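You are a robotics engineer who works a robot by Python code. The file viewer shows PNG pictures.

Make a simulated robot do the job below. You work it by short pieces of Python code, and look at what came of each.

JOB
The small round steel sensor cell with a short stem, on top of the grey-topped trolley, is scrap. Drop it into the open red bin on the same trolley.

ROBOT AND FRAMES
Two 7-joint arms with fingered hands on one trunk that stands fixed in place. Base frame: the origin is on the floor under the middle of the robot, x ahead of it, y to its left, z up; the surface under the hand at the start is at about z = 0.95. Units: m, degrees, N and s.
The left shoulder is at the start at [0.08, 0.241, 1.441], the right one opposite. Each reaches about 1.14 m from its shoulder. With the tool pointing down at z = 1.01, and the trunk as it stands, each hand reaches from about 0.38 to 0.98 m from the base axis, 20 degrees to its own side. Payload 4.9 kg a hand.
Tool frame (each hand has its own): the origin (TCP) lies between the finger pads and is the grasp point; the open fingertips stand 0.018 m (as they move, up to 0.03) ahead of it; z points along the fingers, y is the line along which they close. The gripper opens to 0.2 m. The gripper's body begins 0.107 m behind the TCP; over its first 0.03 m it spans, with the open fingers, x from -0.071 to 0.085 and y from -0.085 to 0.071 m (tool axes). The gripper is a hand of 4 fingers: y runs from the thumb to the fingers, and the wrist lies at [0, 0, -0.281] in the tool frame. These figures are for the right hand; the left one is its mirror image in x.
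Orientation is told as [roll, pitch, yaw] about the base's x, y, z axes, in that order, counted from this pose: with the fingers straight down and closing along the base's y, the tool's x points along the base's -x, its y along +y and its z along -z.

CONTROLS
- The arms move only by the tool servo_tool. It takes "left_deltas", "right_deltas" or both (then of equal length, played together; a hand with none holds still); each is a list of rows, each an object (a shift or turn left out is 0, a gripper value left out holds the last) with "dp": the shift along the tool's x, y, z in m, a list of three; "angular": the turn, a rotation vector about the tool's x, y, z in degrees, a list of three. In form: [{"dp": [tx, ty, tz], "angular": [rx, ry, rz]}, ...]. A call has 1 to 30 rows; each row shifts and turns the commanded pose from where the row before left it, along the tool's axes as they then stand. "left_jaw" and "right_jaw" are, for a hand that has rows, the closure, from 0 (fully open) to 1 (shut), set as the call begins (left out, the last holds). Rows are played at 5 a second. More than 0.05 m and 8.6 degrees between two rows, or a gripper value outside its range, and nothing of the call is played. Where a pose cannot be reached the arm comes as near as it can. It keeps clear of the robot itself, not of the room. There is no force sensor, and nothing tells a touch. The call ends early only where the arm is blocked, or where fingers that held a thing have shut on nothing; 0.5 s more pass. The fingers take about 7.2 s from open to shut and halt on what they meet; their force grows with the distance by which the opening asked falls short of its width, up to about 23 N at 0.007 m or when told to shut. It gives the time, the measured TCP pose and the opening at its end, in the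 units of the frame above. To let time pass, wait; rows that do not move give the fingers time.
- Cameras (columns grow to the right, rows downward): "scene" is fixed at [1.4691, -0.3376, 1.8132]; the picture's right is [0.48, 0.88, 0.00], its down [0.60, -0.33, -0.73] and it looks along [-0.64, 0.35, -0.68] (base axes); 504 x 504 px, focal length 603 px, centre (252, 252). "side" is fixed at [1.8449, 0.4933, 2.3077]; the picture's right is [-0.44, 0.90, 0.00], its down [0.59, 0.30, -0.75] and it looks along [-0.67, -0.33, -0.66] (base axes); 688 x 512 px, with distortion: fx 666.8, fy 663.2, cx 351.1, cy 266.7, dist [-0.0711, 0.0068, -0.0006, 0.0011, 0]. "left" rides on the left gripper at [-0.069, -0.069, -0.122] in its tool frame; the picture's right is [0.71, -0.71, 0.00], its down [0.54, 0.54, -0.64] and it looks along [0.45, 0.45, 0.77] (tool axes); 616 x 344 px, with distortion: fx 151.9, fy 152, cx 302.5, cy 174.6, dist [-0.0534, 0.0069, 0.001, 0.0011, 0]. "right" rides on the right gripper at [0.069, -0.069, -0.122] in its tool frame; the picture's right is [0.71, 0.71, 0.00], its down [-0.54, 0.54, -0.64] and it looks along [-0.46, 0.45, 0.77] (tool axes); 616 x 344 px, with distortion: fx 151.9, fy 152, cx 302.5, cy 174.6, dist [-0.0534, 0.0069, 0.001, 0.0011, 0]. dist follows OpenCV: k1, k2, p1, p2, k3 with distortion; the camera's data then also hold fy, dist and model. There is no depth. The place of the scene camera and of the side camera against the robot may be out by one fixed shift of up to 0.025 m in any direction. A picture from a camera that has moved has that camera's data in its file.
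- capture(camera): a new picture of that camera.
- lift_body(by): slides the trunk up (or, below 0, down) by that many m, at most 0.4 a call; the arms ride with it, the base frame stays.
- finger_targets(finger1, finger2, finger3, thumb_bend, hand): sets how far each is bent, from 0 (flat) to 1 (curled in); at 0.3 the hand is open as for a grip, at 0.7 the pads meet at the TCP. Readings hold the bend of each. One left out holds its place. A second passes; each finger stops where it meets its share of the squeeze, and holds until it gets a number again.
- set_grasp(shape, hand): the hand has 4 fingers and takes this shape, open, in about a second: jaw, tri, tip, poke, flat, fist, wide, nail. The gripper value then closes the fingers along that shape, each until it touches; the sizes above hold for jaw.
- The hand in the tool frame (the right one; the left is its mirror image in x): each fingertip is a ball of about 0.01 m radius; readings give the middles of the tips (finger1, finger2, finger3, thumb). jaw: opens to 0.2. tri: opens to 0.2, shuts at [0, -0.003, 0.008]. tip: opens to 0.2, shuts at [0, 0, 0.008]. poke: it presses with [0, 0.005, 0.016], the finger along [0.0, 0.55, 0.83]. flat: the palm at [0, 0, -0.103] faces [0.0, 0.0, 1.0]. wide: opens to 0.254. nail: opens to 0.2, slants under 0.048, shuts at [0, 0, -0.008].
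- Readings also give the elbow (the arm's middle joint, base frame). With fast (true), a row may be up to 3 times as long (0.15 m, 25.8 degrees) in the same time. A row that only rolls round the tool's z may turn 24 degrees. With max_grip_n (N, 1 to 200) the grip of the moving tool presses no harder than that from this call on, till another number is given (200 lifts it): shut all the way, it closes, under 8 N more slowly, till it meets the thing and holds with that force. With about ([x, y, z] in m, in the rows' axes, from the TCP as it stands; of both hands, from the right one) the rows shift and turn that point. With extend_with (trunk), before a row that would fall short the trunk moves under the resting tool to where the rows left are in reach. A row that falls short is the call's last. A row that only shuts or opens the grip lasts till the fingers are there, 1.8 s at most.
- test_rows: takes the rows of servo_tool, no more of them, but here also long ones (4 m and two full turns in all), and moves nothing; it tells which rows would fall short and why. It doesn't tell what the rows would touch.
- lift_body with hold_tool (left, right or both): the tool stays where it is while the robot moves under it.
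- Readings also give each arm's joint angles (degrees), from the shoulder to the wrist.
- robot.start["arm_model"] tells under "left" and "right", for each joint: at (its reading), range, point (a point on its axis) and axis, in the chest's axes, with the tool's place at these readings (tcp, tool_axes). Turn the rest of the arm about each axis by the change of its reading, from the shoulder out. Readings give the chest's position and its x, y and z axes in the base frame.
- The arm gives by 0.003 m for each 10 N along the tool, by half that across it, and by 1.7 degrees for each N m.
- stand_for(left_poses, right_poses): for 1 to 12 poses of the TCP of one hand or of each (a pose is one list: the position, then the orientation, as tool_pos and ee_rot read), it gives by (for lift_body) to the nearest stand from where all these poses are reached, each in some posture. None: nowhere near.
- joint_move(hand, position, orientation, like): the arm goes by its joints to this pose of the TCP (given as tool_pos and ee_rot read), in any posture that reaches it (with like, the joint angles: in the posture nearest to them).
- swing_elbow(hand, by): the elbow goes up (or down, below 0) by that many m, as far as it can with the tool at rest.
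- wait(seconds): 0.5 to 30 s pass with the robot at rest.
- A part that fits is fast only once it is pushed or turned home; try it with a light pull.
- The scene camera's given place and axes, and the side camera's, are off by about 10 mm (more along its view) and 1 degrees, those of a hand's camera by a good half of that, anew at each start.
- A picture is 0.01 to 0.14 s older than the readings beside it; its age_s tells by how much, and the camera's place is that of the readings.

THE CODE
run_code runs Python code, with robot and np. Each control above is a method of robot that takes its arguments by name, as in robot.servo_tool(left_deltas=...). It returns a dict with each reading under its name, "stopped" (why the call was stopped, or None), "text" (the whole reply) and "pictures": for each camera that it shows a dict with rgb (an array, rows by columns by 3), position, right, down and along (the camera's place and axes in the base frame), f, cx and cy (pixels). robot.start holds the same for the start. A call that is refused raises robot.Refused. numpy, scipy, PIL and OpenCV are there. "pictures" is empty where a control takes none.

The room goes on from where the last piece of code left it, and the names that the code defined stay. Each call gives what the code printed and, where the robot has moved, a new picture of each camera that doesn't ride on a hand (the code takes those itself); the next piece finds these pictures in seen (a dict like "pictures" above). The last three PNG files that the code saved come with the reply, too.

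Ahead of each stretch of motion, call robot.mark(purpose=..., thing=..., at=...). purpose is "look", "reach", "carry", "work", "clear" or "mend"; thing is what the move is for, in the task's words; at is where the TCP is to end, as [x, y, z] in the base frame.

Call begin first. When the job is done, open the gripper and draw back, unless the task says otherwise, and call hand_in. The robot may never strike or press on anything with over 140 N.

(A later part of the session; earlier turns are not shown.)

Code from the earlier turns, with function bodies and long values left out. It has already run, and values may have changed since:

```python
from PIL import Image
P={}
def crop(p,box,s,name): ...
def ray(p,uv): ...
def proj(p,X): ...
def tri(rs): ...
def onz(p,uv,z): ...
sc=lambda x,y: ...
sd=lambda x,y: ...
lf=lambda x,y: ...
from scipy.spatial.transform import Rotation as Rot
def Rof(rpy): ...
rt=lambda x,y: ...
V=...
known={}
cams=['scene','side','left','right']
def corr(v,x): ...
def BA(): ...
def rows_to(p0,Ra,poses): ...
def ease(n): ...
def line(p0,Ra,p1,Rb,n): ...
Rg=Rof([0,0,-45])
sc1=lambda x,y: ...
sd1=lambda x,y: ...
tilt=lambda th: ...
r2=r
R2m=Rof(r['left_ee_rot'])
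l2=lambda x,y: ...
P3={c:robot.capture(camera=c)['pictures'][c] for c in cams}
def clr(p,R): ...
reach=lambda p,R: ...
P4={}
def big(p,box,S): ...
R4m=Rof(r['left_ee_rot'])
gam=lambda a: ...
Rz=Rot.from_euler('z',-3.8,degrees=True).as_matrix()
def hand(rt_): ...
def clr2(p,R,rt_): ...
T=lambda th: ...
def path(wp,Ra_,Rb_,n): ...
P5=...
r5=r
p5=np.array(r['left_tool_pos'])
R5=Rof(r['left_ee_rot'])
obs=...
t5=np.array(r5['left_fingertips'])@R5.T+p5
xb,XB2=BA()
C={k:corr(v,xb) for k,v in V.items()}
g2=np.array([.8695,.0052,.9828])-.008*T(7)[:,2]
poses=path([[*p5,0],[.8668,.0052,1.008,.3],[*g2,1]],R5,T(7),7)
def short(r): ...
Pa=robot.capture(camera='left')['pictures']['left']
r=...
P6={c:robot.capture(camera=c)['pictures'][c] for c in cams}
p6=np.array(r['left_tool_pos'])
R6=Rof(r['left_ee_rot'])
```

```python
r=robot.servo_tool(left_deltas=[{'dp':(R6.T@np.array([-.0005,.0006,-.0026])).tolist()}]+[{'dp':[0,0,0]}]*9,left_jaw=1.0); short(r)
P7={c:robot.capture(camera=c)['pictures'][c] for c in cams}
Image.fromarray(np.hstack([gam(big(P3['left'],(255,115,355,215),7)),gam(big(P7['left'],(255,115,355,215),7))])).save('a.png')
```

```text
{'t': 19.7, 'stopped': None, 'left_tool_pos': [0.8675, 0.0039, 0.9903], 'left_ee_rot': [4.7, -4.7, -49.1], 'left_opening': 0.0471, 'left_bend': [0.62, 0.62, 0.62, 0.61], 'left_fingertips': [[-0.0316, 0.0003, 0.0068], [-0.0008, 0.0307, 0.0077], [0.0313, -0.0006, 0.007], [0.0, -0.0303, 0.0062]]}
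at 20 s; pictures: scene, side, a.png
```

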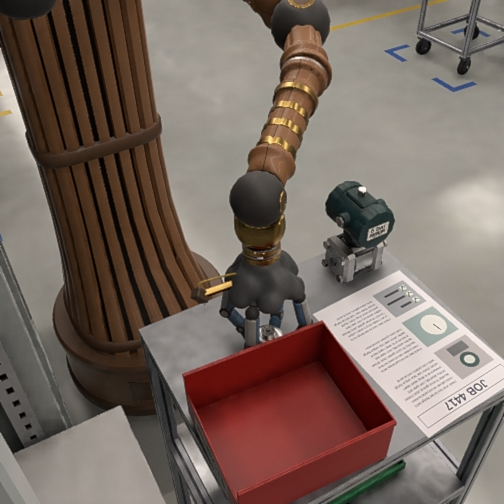

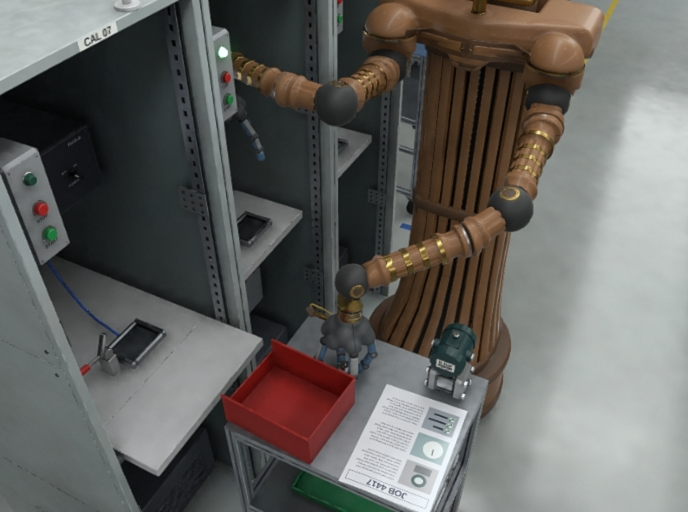

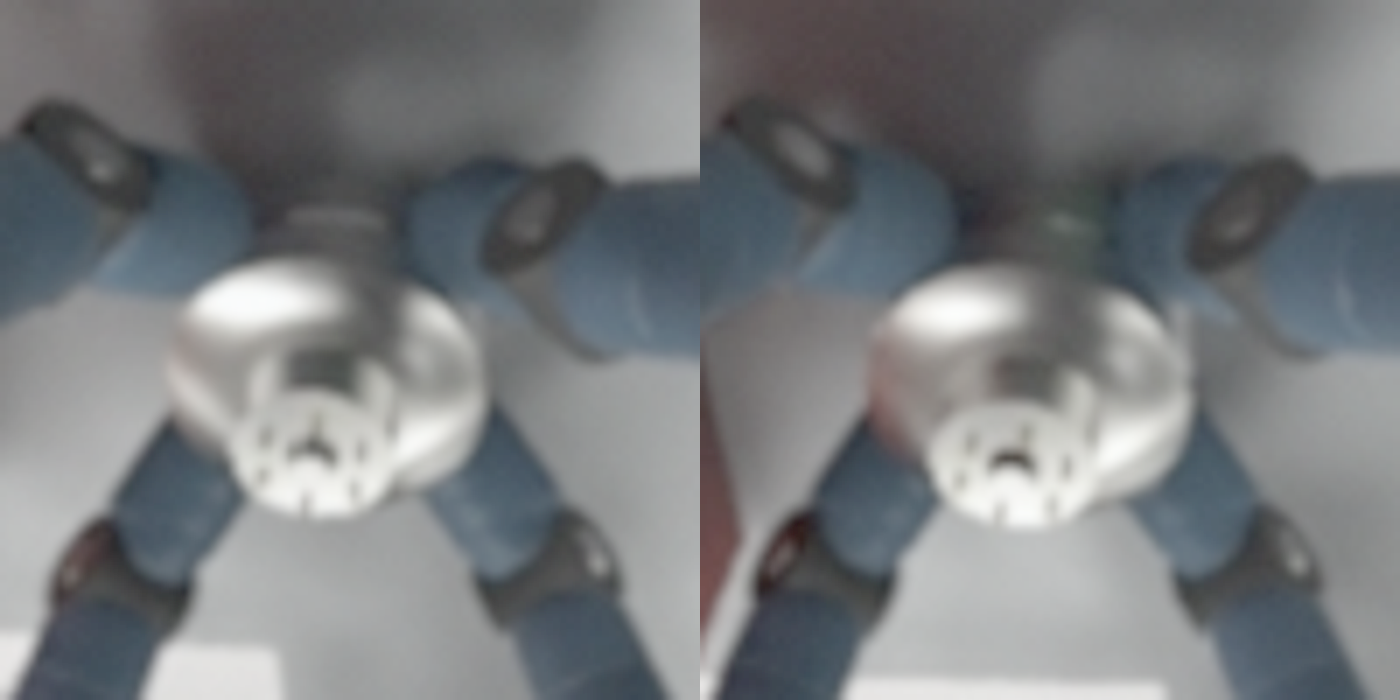

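```python
r7=r; p7=np.array(r['left_tool_pos']); R7=Rof(r['left_ee_rot'])
q=p7+[-.014,0,.022]
robot.mark(purpose='carry',thing='steel sensor cell into the red bin',at=q.tolist())
r=robot.servo_tool(left_deltas=rows_to(p7,R7,line(p7,R7,q,R7,5))); short(r)
P8={c:robot.capture(camera=c)['pictures'][c] for c in ['left','right']}
Image.fromarray(np.hstack([gam(big(P7['left'],(255,115,355,215),7)),gam(big(P8['left'],(255,115,355,215),7))])).save('a.png')
Image.fromarray(big(P8['right'],(300,225,355,270),14)).save('b.png')
```

```text
{'t': 21.9, 'stopped': None, 'left_tool_pos': [0.8534, 0.0048, 1.0088], 'left_ee_rot': [5.2, -4.9, -49.2], 'left_opening': 0.0465, 'left_bend': [0.62, 0.62, 0.62, 0.61], 'left_fingertips': [[-0.0307, -0.0004, 0.0071], [-0.0009, 0.0315, 0.009], [0.0313, -0.0006, 0.007], [0.0, -0.0303, 0.0062]]}
at 22 s; pictures: scene, side, a.png, b.png
```

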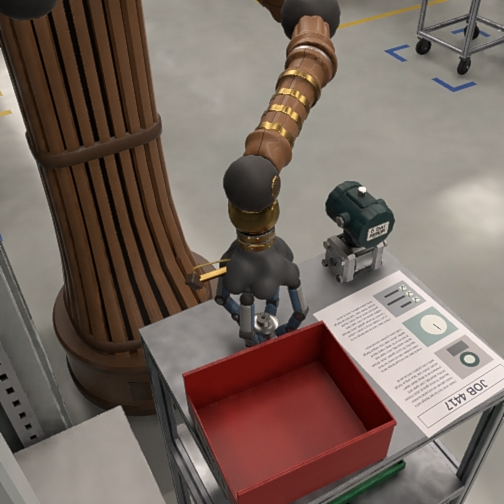

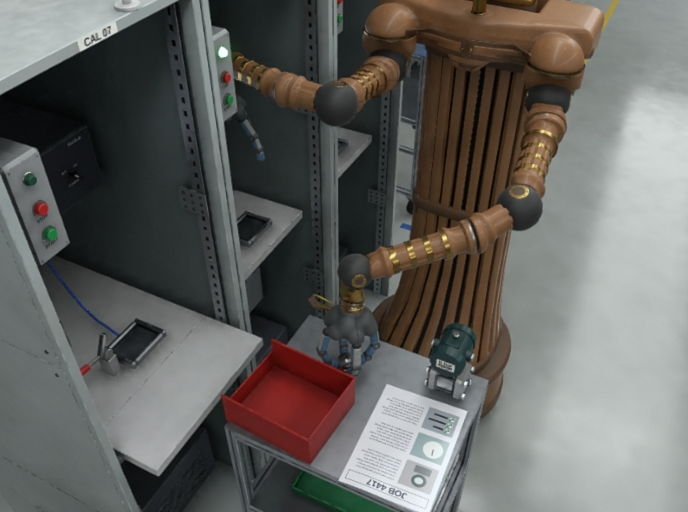

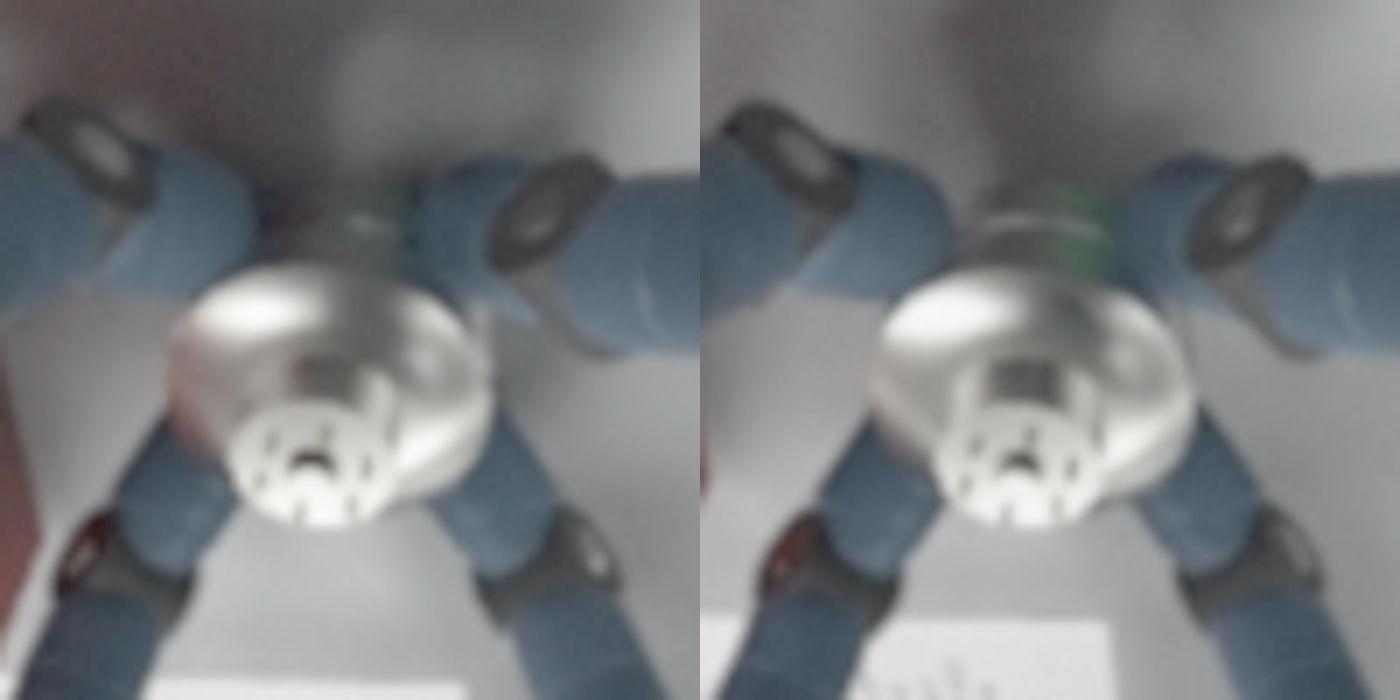

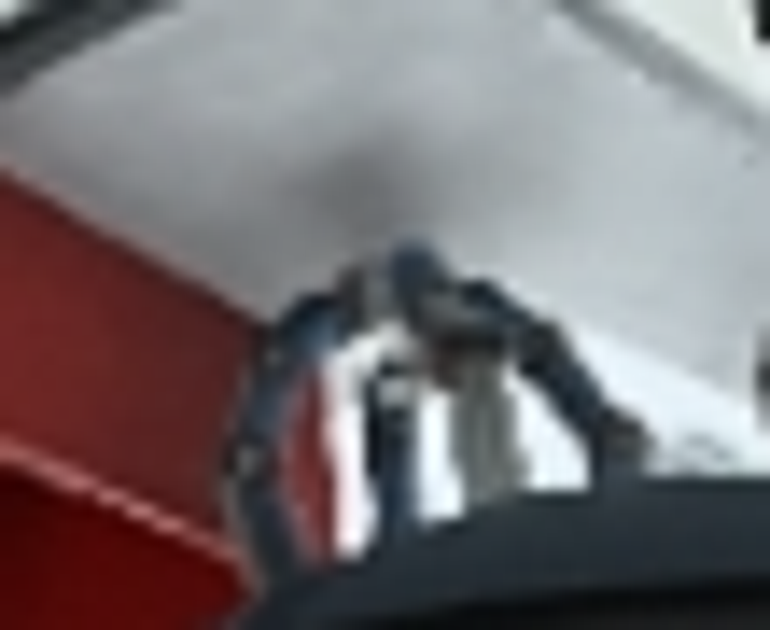

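```python
r8=r; p8=np.array(r['left_tool_pos']); R8=Rof(r['left_ee_rot'])
az=np.radians(-10); R9=Rot.from_rotvec(-22*np.array([-np.sin(az),np.cos(az),0]),degrees=True).as_matrix()@Rz@Rg
for q in ([.995,-.015,1.07],[.995,-.015,1.08],[.995,-.015,1.09],[1.0,-.015,1.08]): print(q,round(clr2(np.array(q),R9,.045),4),round(reach(np.array(q),R9),3))
q=np.array([.845,.005,1.024])
robot.mark(purpose='carry',thing='steel sensor cell into the red bin',at=q.tolist())
r=robot.servo_tool(left_deltas=rows_to(p8,R8,line(p8,R8,q,R9,8))); short(r)
P9={c:robot.capture(camera=c)['pictures'][c] for c in ['left','right']}
Image.fromarray(np.hstack([gam(big(P8['left'],(255,115,355,215),7)),gam(big(P9['left'],(255,115,355,215),7))])).save('a.png')
```

```text
[0.995, -0.015, 1.07] -0.0007 0.853
[0.995, -0.015, 1.08] 0.0059 0.851
[0.995, -0.015, 1.09] 0.0128 0.85
[1.0, -0.015, 1.08] 0.0096 0.856
{'t': 24.1, 'stopped': None, 'left_tool_pos': [0.8455, 0.0049, 1.0248], 'left_ee_rot': [13.8, -17.1, -50.6], 'left_opening': 0.047, 'left_bend': [0.62, 0.62, 0.62, 0.6], 'left_fingertips': [[-0.0307, -0.0004, 0.0071], [-0.0009, 0.0315, 0.009], [0.0313, -0.0006, 0.007], [0.0, -0.0303, 0.0062]]}
at 24 s; pictures: scene, side, a.png
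```

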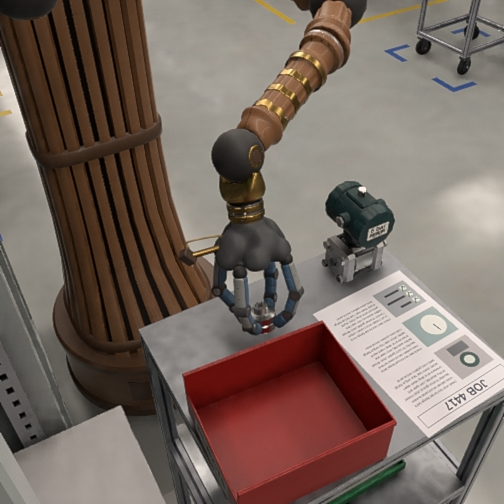

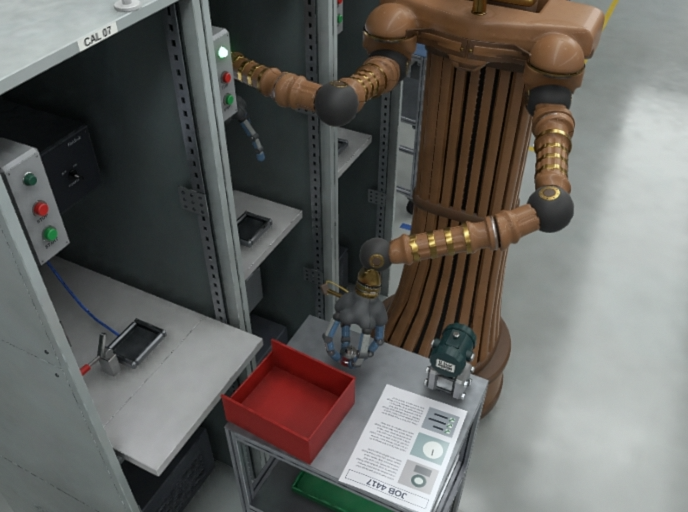

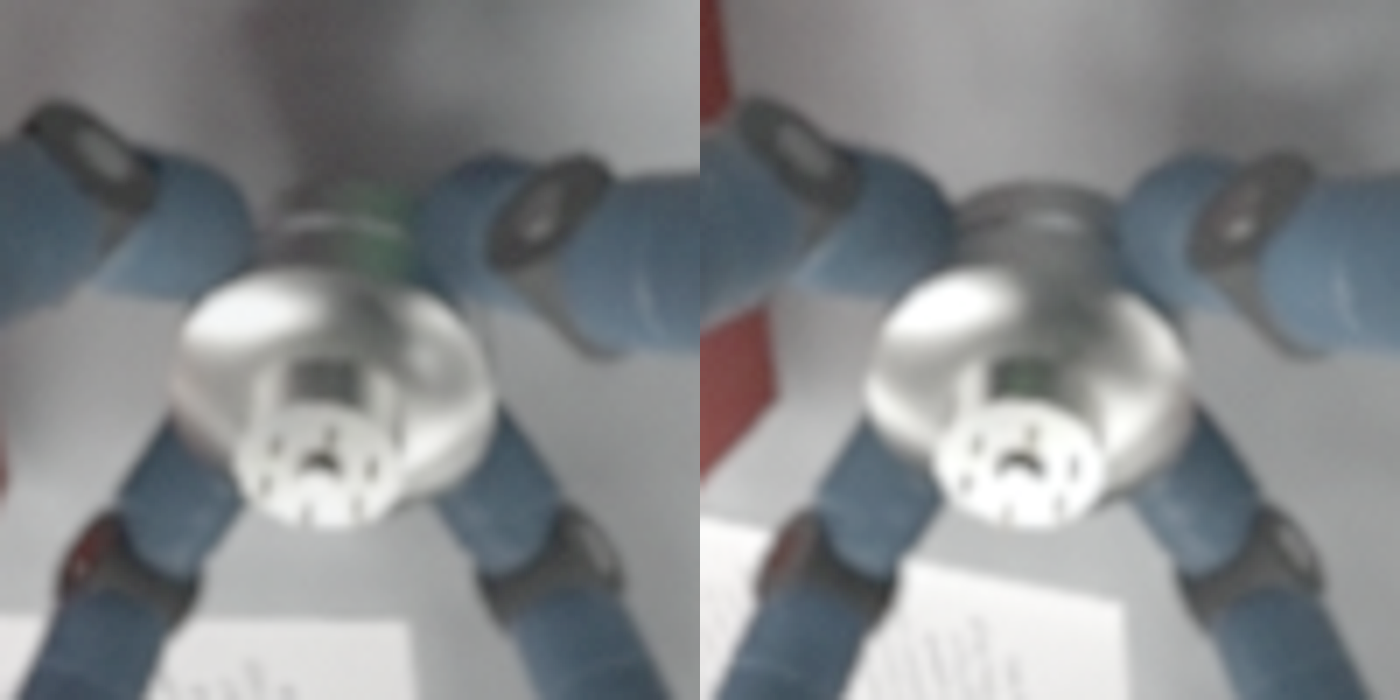

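```python
r9=r; p9=np.array(r['left_tool_pos']); R9m=Rof(r['left_ee_rot'])
az=np.radians(-12); R10=Rot.from_rotvec(-34*np.array([-np.sin(az),np.cos(az),0]),degrees=True).as_matrix()@Rz@Rg
p10=np.array([1.036,-.035,1.064])
def ease(n,k=None):
    k=k or max(2,n//5); v=np.minimum(1,np.minimum(np.arange(1,n+1),np.arange(n,0,-1))/(k+.5)); return np.cumsum(v)/v.sum()
poses=path([[*p9,0],[.846,.005,1.07,0],[.862,.002,1.112,0],[.915,-.008,1.135,0],[.97,-.02,1.125,.08],[1.008,-.028,1.098,.6],[*p10,1]],R9m,R10,30)
cl=[clr2(*q,.033) for q in poses]; print(np.round(cl,3),clr2(p10,R10,.045),np.round([reach(*q) for q in poses],3))
rows=rows_to(p9,R9m,poses); t=robot.test_rows(left_deltas=rows); print(t['text'])
if 'would fall short' not in t['text'] and min(cl)>.011:
    robot.mark(purpose='carry',thing='steel sensor cell into the red bin',at=p10.tolist())
    r=robot.servo_tool(left_deltas=rows); short(r)
    P10={c:robot.capture(camera=c)['pictures'][c] for c in cams}
    crop(P10['left'],(0,0,616,344),2,'a.png')
```

```text
[0.046 0.046 0.046 0.046 0.047 0.048 0.049 0.049 0.048 0.046 0.044 0.04
 0.037 0.035 0.033 0.031 0.03  0.03  0.033 0.034 0.035 0.034 0.032 0.029
 0.023 0.02  0.019 0.02  0.02  0.021] 0.01588045236228883 [0.714 0.713 0.712 0.711 0.709 0.707 0.706 0.707 0.711 0.716 0.723 0.733
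 0.744 0.757 0.769 0.78  0.792 0.804 0.814 0.824 0.829 0.832 0.834 0.837
 0.841 0.844 0.847 0.849 0.85  0.851]
every row is in reach
left fingertips at the last pose, as now bent (base frame): [[1.055, -0.059, 1.072], [1.06, -0.016, 1.068], [1.023, -0.014, 1.045], [1.019, -0.057, 1.048]]
{'t': 31.1, 'stopped': None, 'left_tool_pos': [1.0359, -0.0364, 1.0637], 'left_ee_rot': [22.3, -26.2, -54.4], 'left_opening': 0.0468, 'left_bend': [0.62, 0.62, 0.62, 0.6], 'left_fingertips': [[-0.0307, -0.0004, 0.0071], [-0.0009, 0.0315, 0.009], [0.0313, -0.0006, 0.007], [0.0, -0.0303, 0.0062]]}
at 31 s; pictures: scene, side, a.png
```

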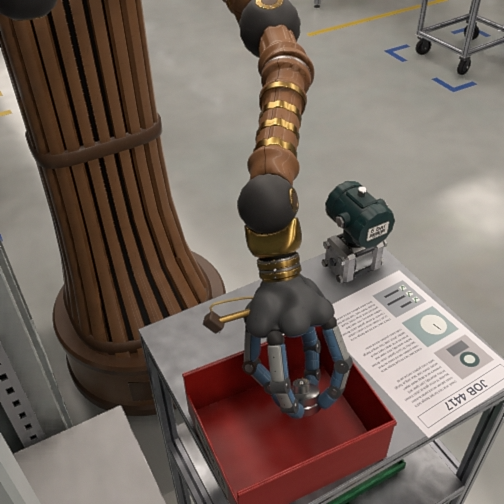

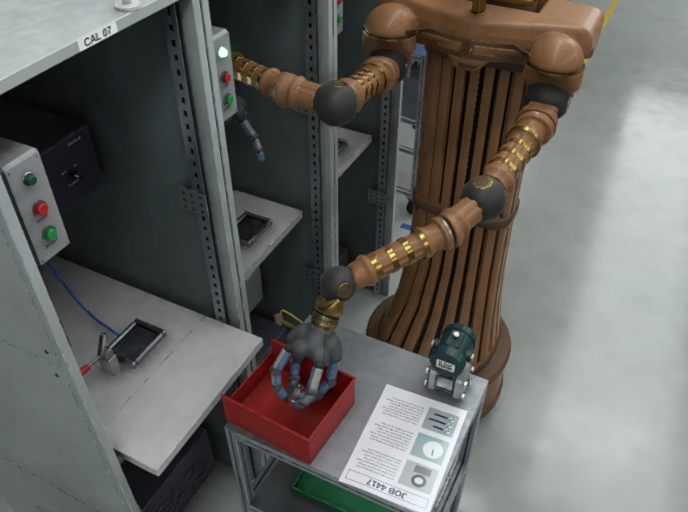

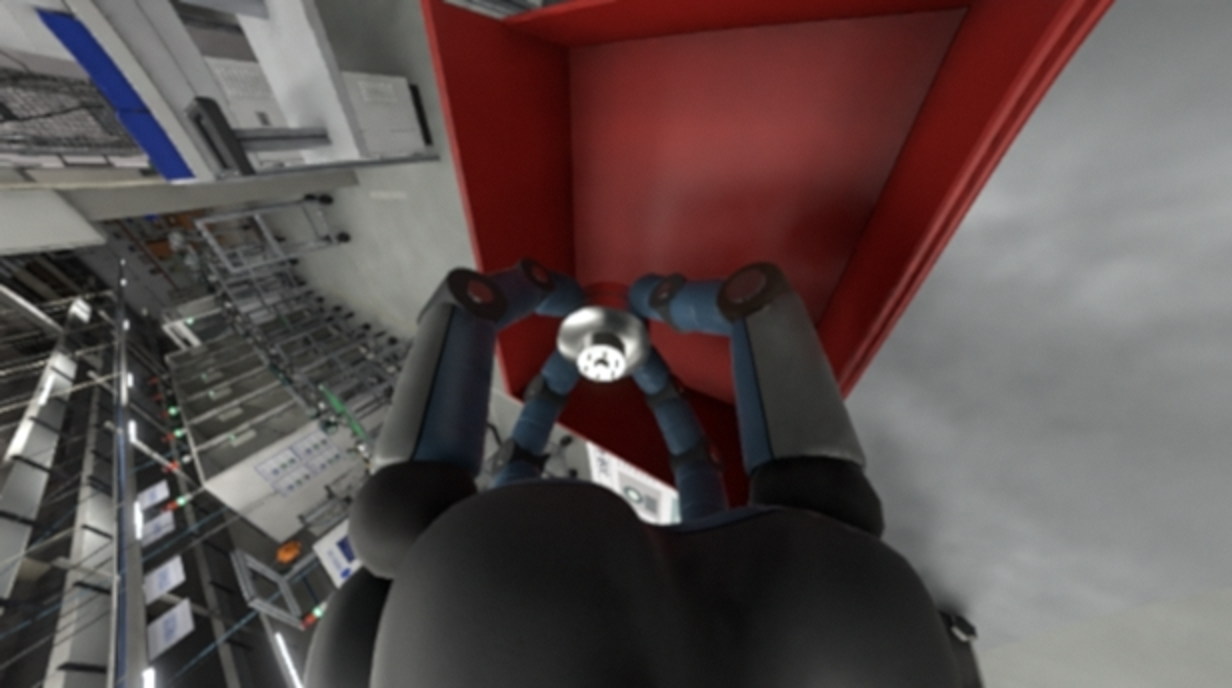

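```python
p10m=np.array(r['left_tool_pos']); R10m=Rof(r['left_ee_rot']); print(clr2(p10m,R10m,.051))
robot.mark(purpose='clear',thing='steel sensor cell in the red bin',at=p10m.tolist())
r=robot.servo_tool(left_deltas=[{'dp':[0,0,0]}],left_jaw=.6); short(r)
P11={c:robot.capture(camera=c)['pictures'][c] for c in ['left']}
crop(P11['left'],(0,0,616,344),2,'a.png')
```

```text
0.012642776950587476
{'t': 32.6, 'stopped': None, 'left_tool_pos': [1.0354, -0.0368, 1.0638], 'left_ee_rot': [22.3, -26.2, -54.4], 'left_opening': 0.0787, 'left_bend': [0.54, 0.54, 0.54, 0.54], 'left_fingertips': [[-0.0491, -0.0004, 0.0075], [-0.0002, 0.0508, 0.0086], [0.0494, 0.0006, 0.0081], [0.0003, -0.0484, 0.0084]]}
at 33 s; pictures: scene, side, a.png
```

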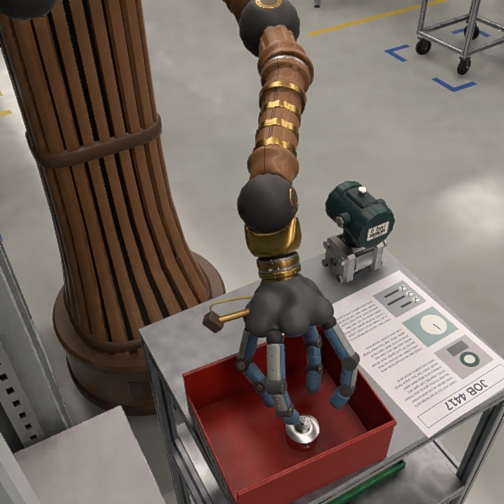

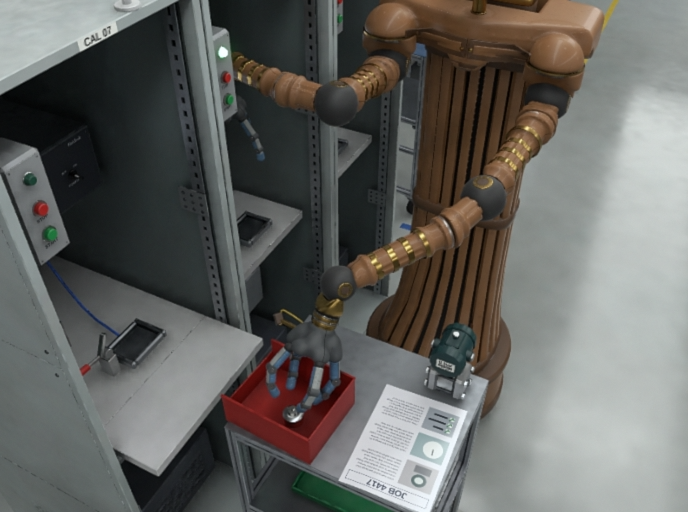

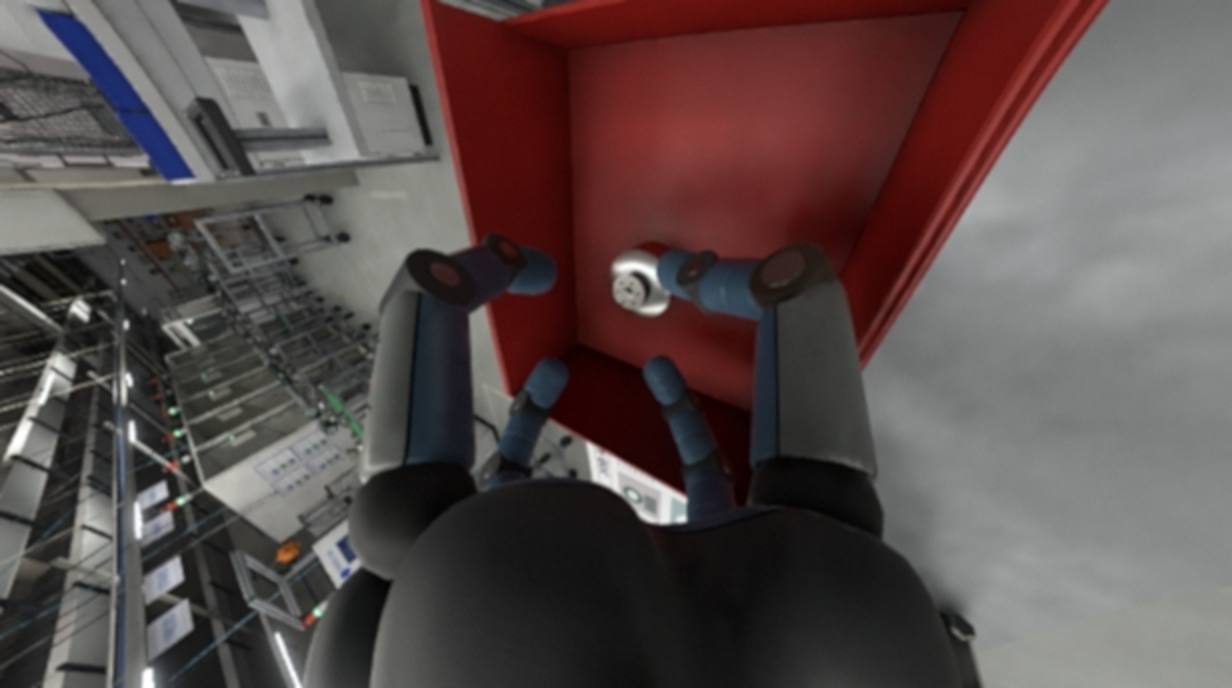

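```python
p11=np.array(r['left_tool_pos']); R11=Rof(r['left_ee_rot']); pe=np.array([.85,.02,1.30])
poses=path([[*p11,0],[1.012,-.032,1.125,.05],[.955,-.015,1.21,.4],[*pe,1]],R11,T(12),18)
cl=[clr2(*q,min(.075,.05+.003*(i+2))) for i,q in enumerate(poses)]; print(np.round(cl,3))
rows=rows_to(p11,R11,poses); t=robot.test_rows(left_deltas=rows); print(t['text'])
if 'would fall short' not in t['text'] and min(cl)>.009:
    robot.mark(purpose='clear',thing='red bin',at=pe.tolist())
    r=robot.servo_tool(left_deltas=rows,left_jaw=0.0); short(r)
    P12={c:robot.capture(camera=c)['pictures'][c] for c in ['scene','side']}
    Image.fromarray(np.hstack([big(P['scene'],(120,160,504,504),2),big(P12['scene'],(120,160,504,504),2)])).save('a.png')
    Image.fromarray(np.clip(np.abs(P12['scene']['rgb'].astype(int)-P4['scene']['rgb'])*3,0,255).astype(np.uint8)).save('b.png')
```

```text
[0.01  0.011 0.02  0.027 0.035 0.044 0.055 0.072 0.089 0.108 0.126 0.139
 0.153 0.168 0.183 0.196 0.205 0.21 ]
every row is in reach
left fingertips at the last pose, as now bent (base frame): [[0.882, -0.014, 1.299], [0.887, 0.055, 1.299], [0.819, 0.059, 1.284], [0.814, -0.01, 1.285]]
{'t': 37.1, 'stopped': None, 'left_tool_pos': [0.8492, 0.0248, 1.2997], 'left_ee_rot': [8.7, -8.7, -49.6], 'left_opening': 0.1992, 'left_bend': [0.3, 0.3, 0.3, 0.29], 'left_fingertips': [[-0.1098, -0.0005, 0.0081], [0.0002, 0.1082, 0.0083], [0.1089, -0.0002, 0.0084], [0.0002, -0.1102, 0.0081]]}
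at 37 s; pictures: scene, side, a.png, b.png
```

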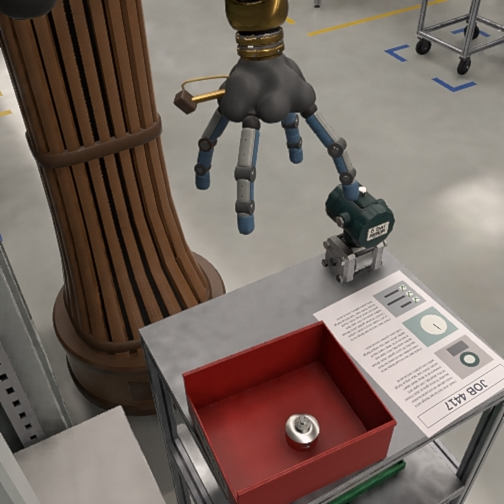

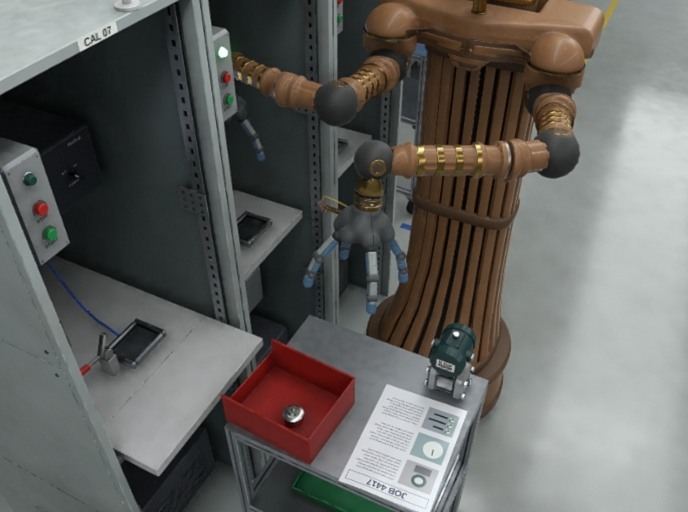

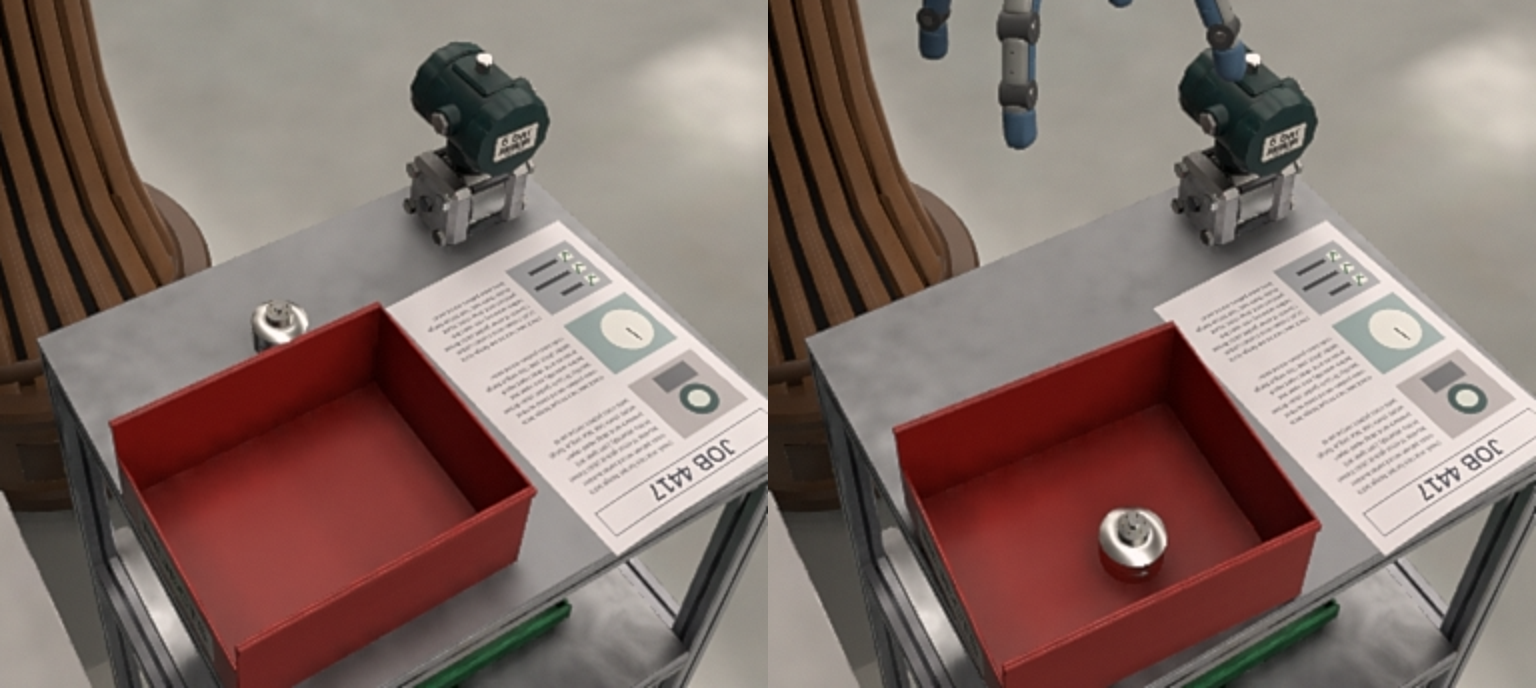

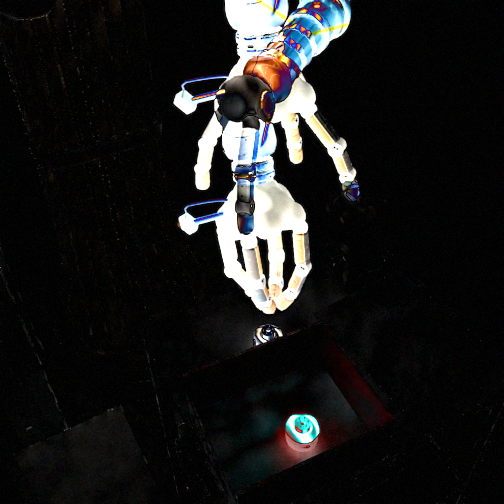

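Request:
hand_in()

```text
Handed in.
```

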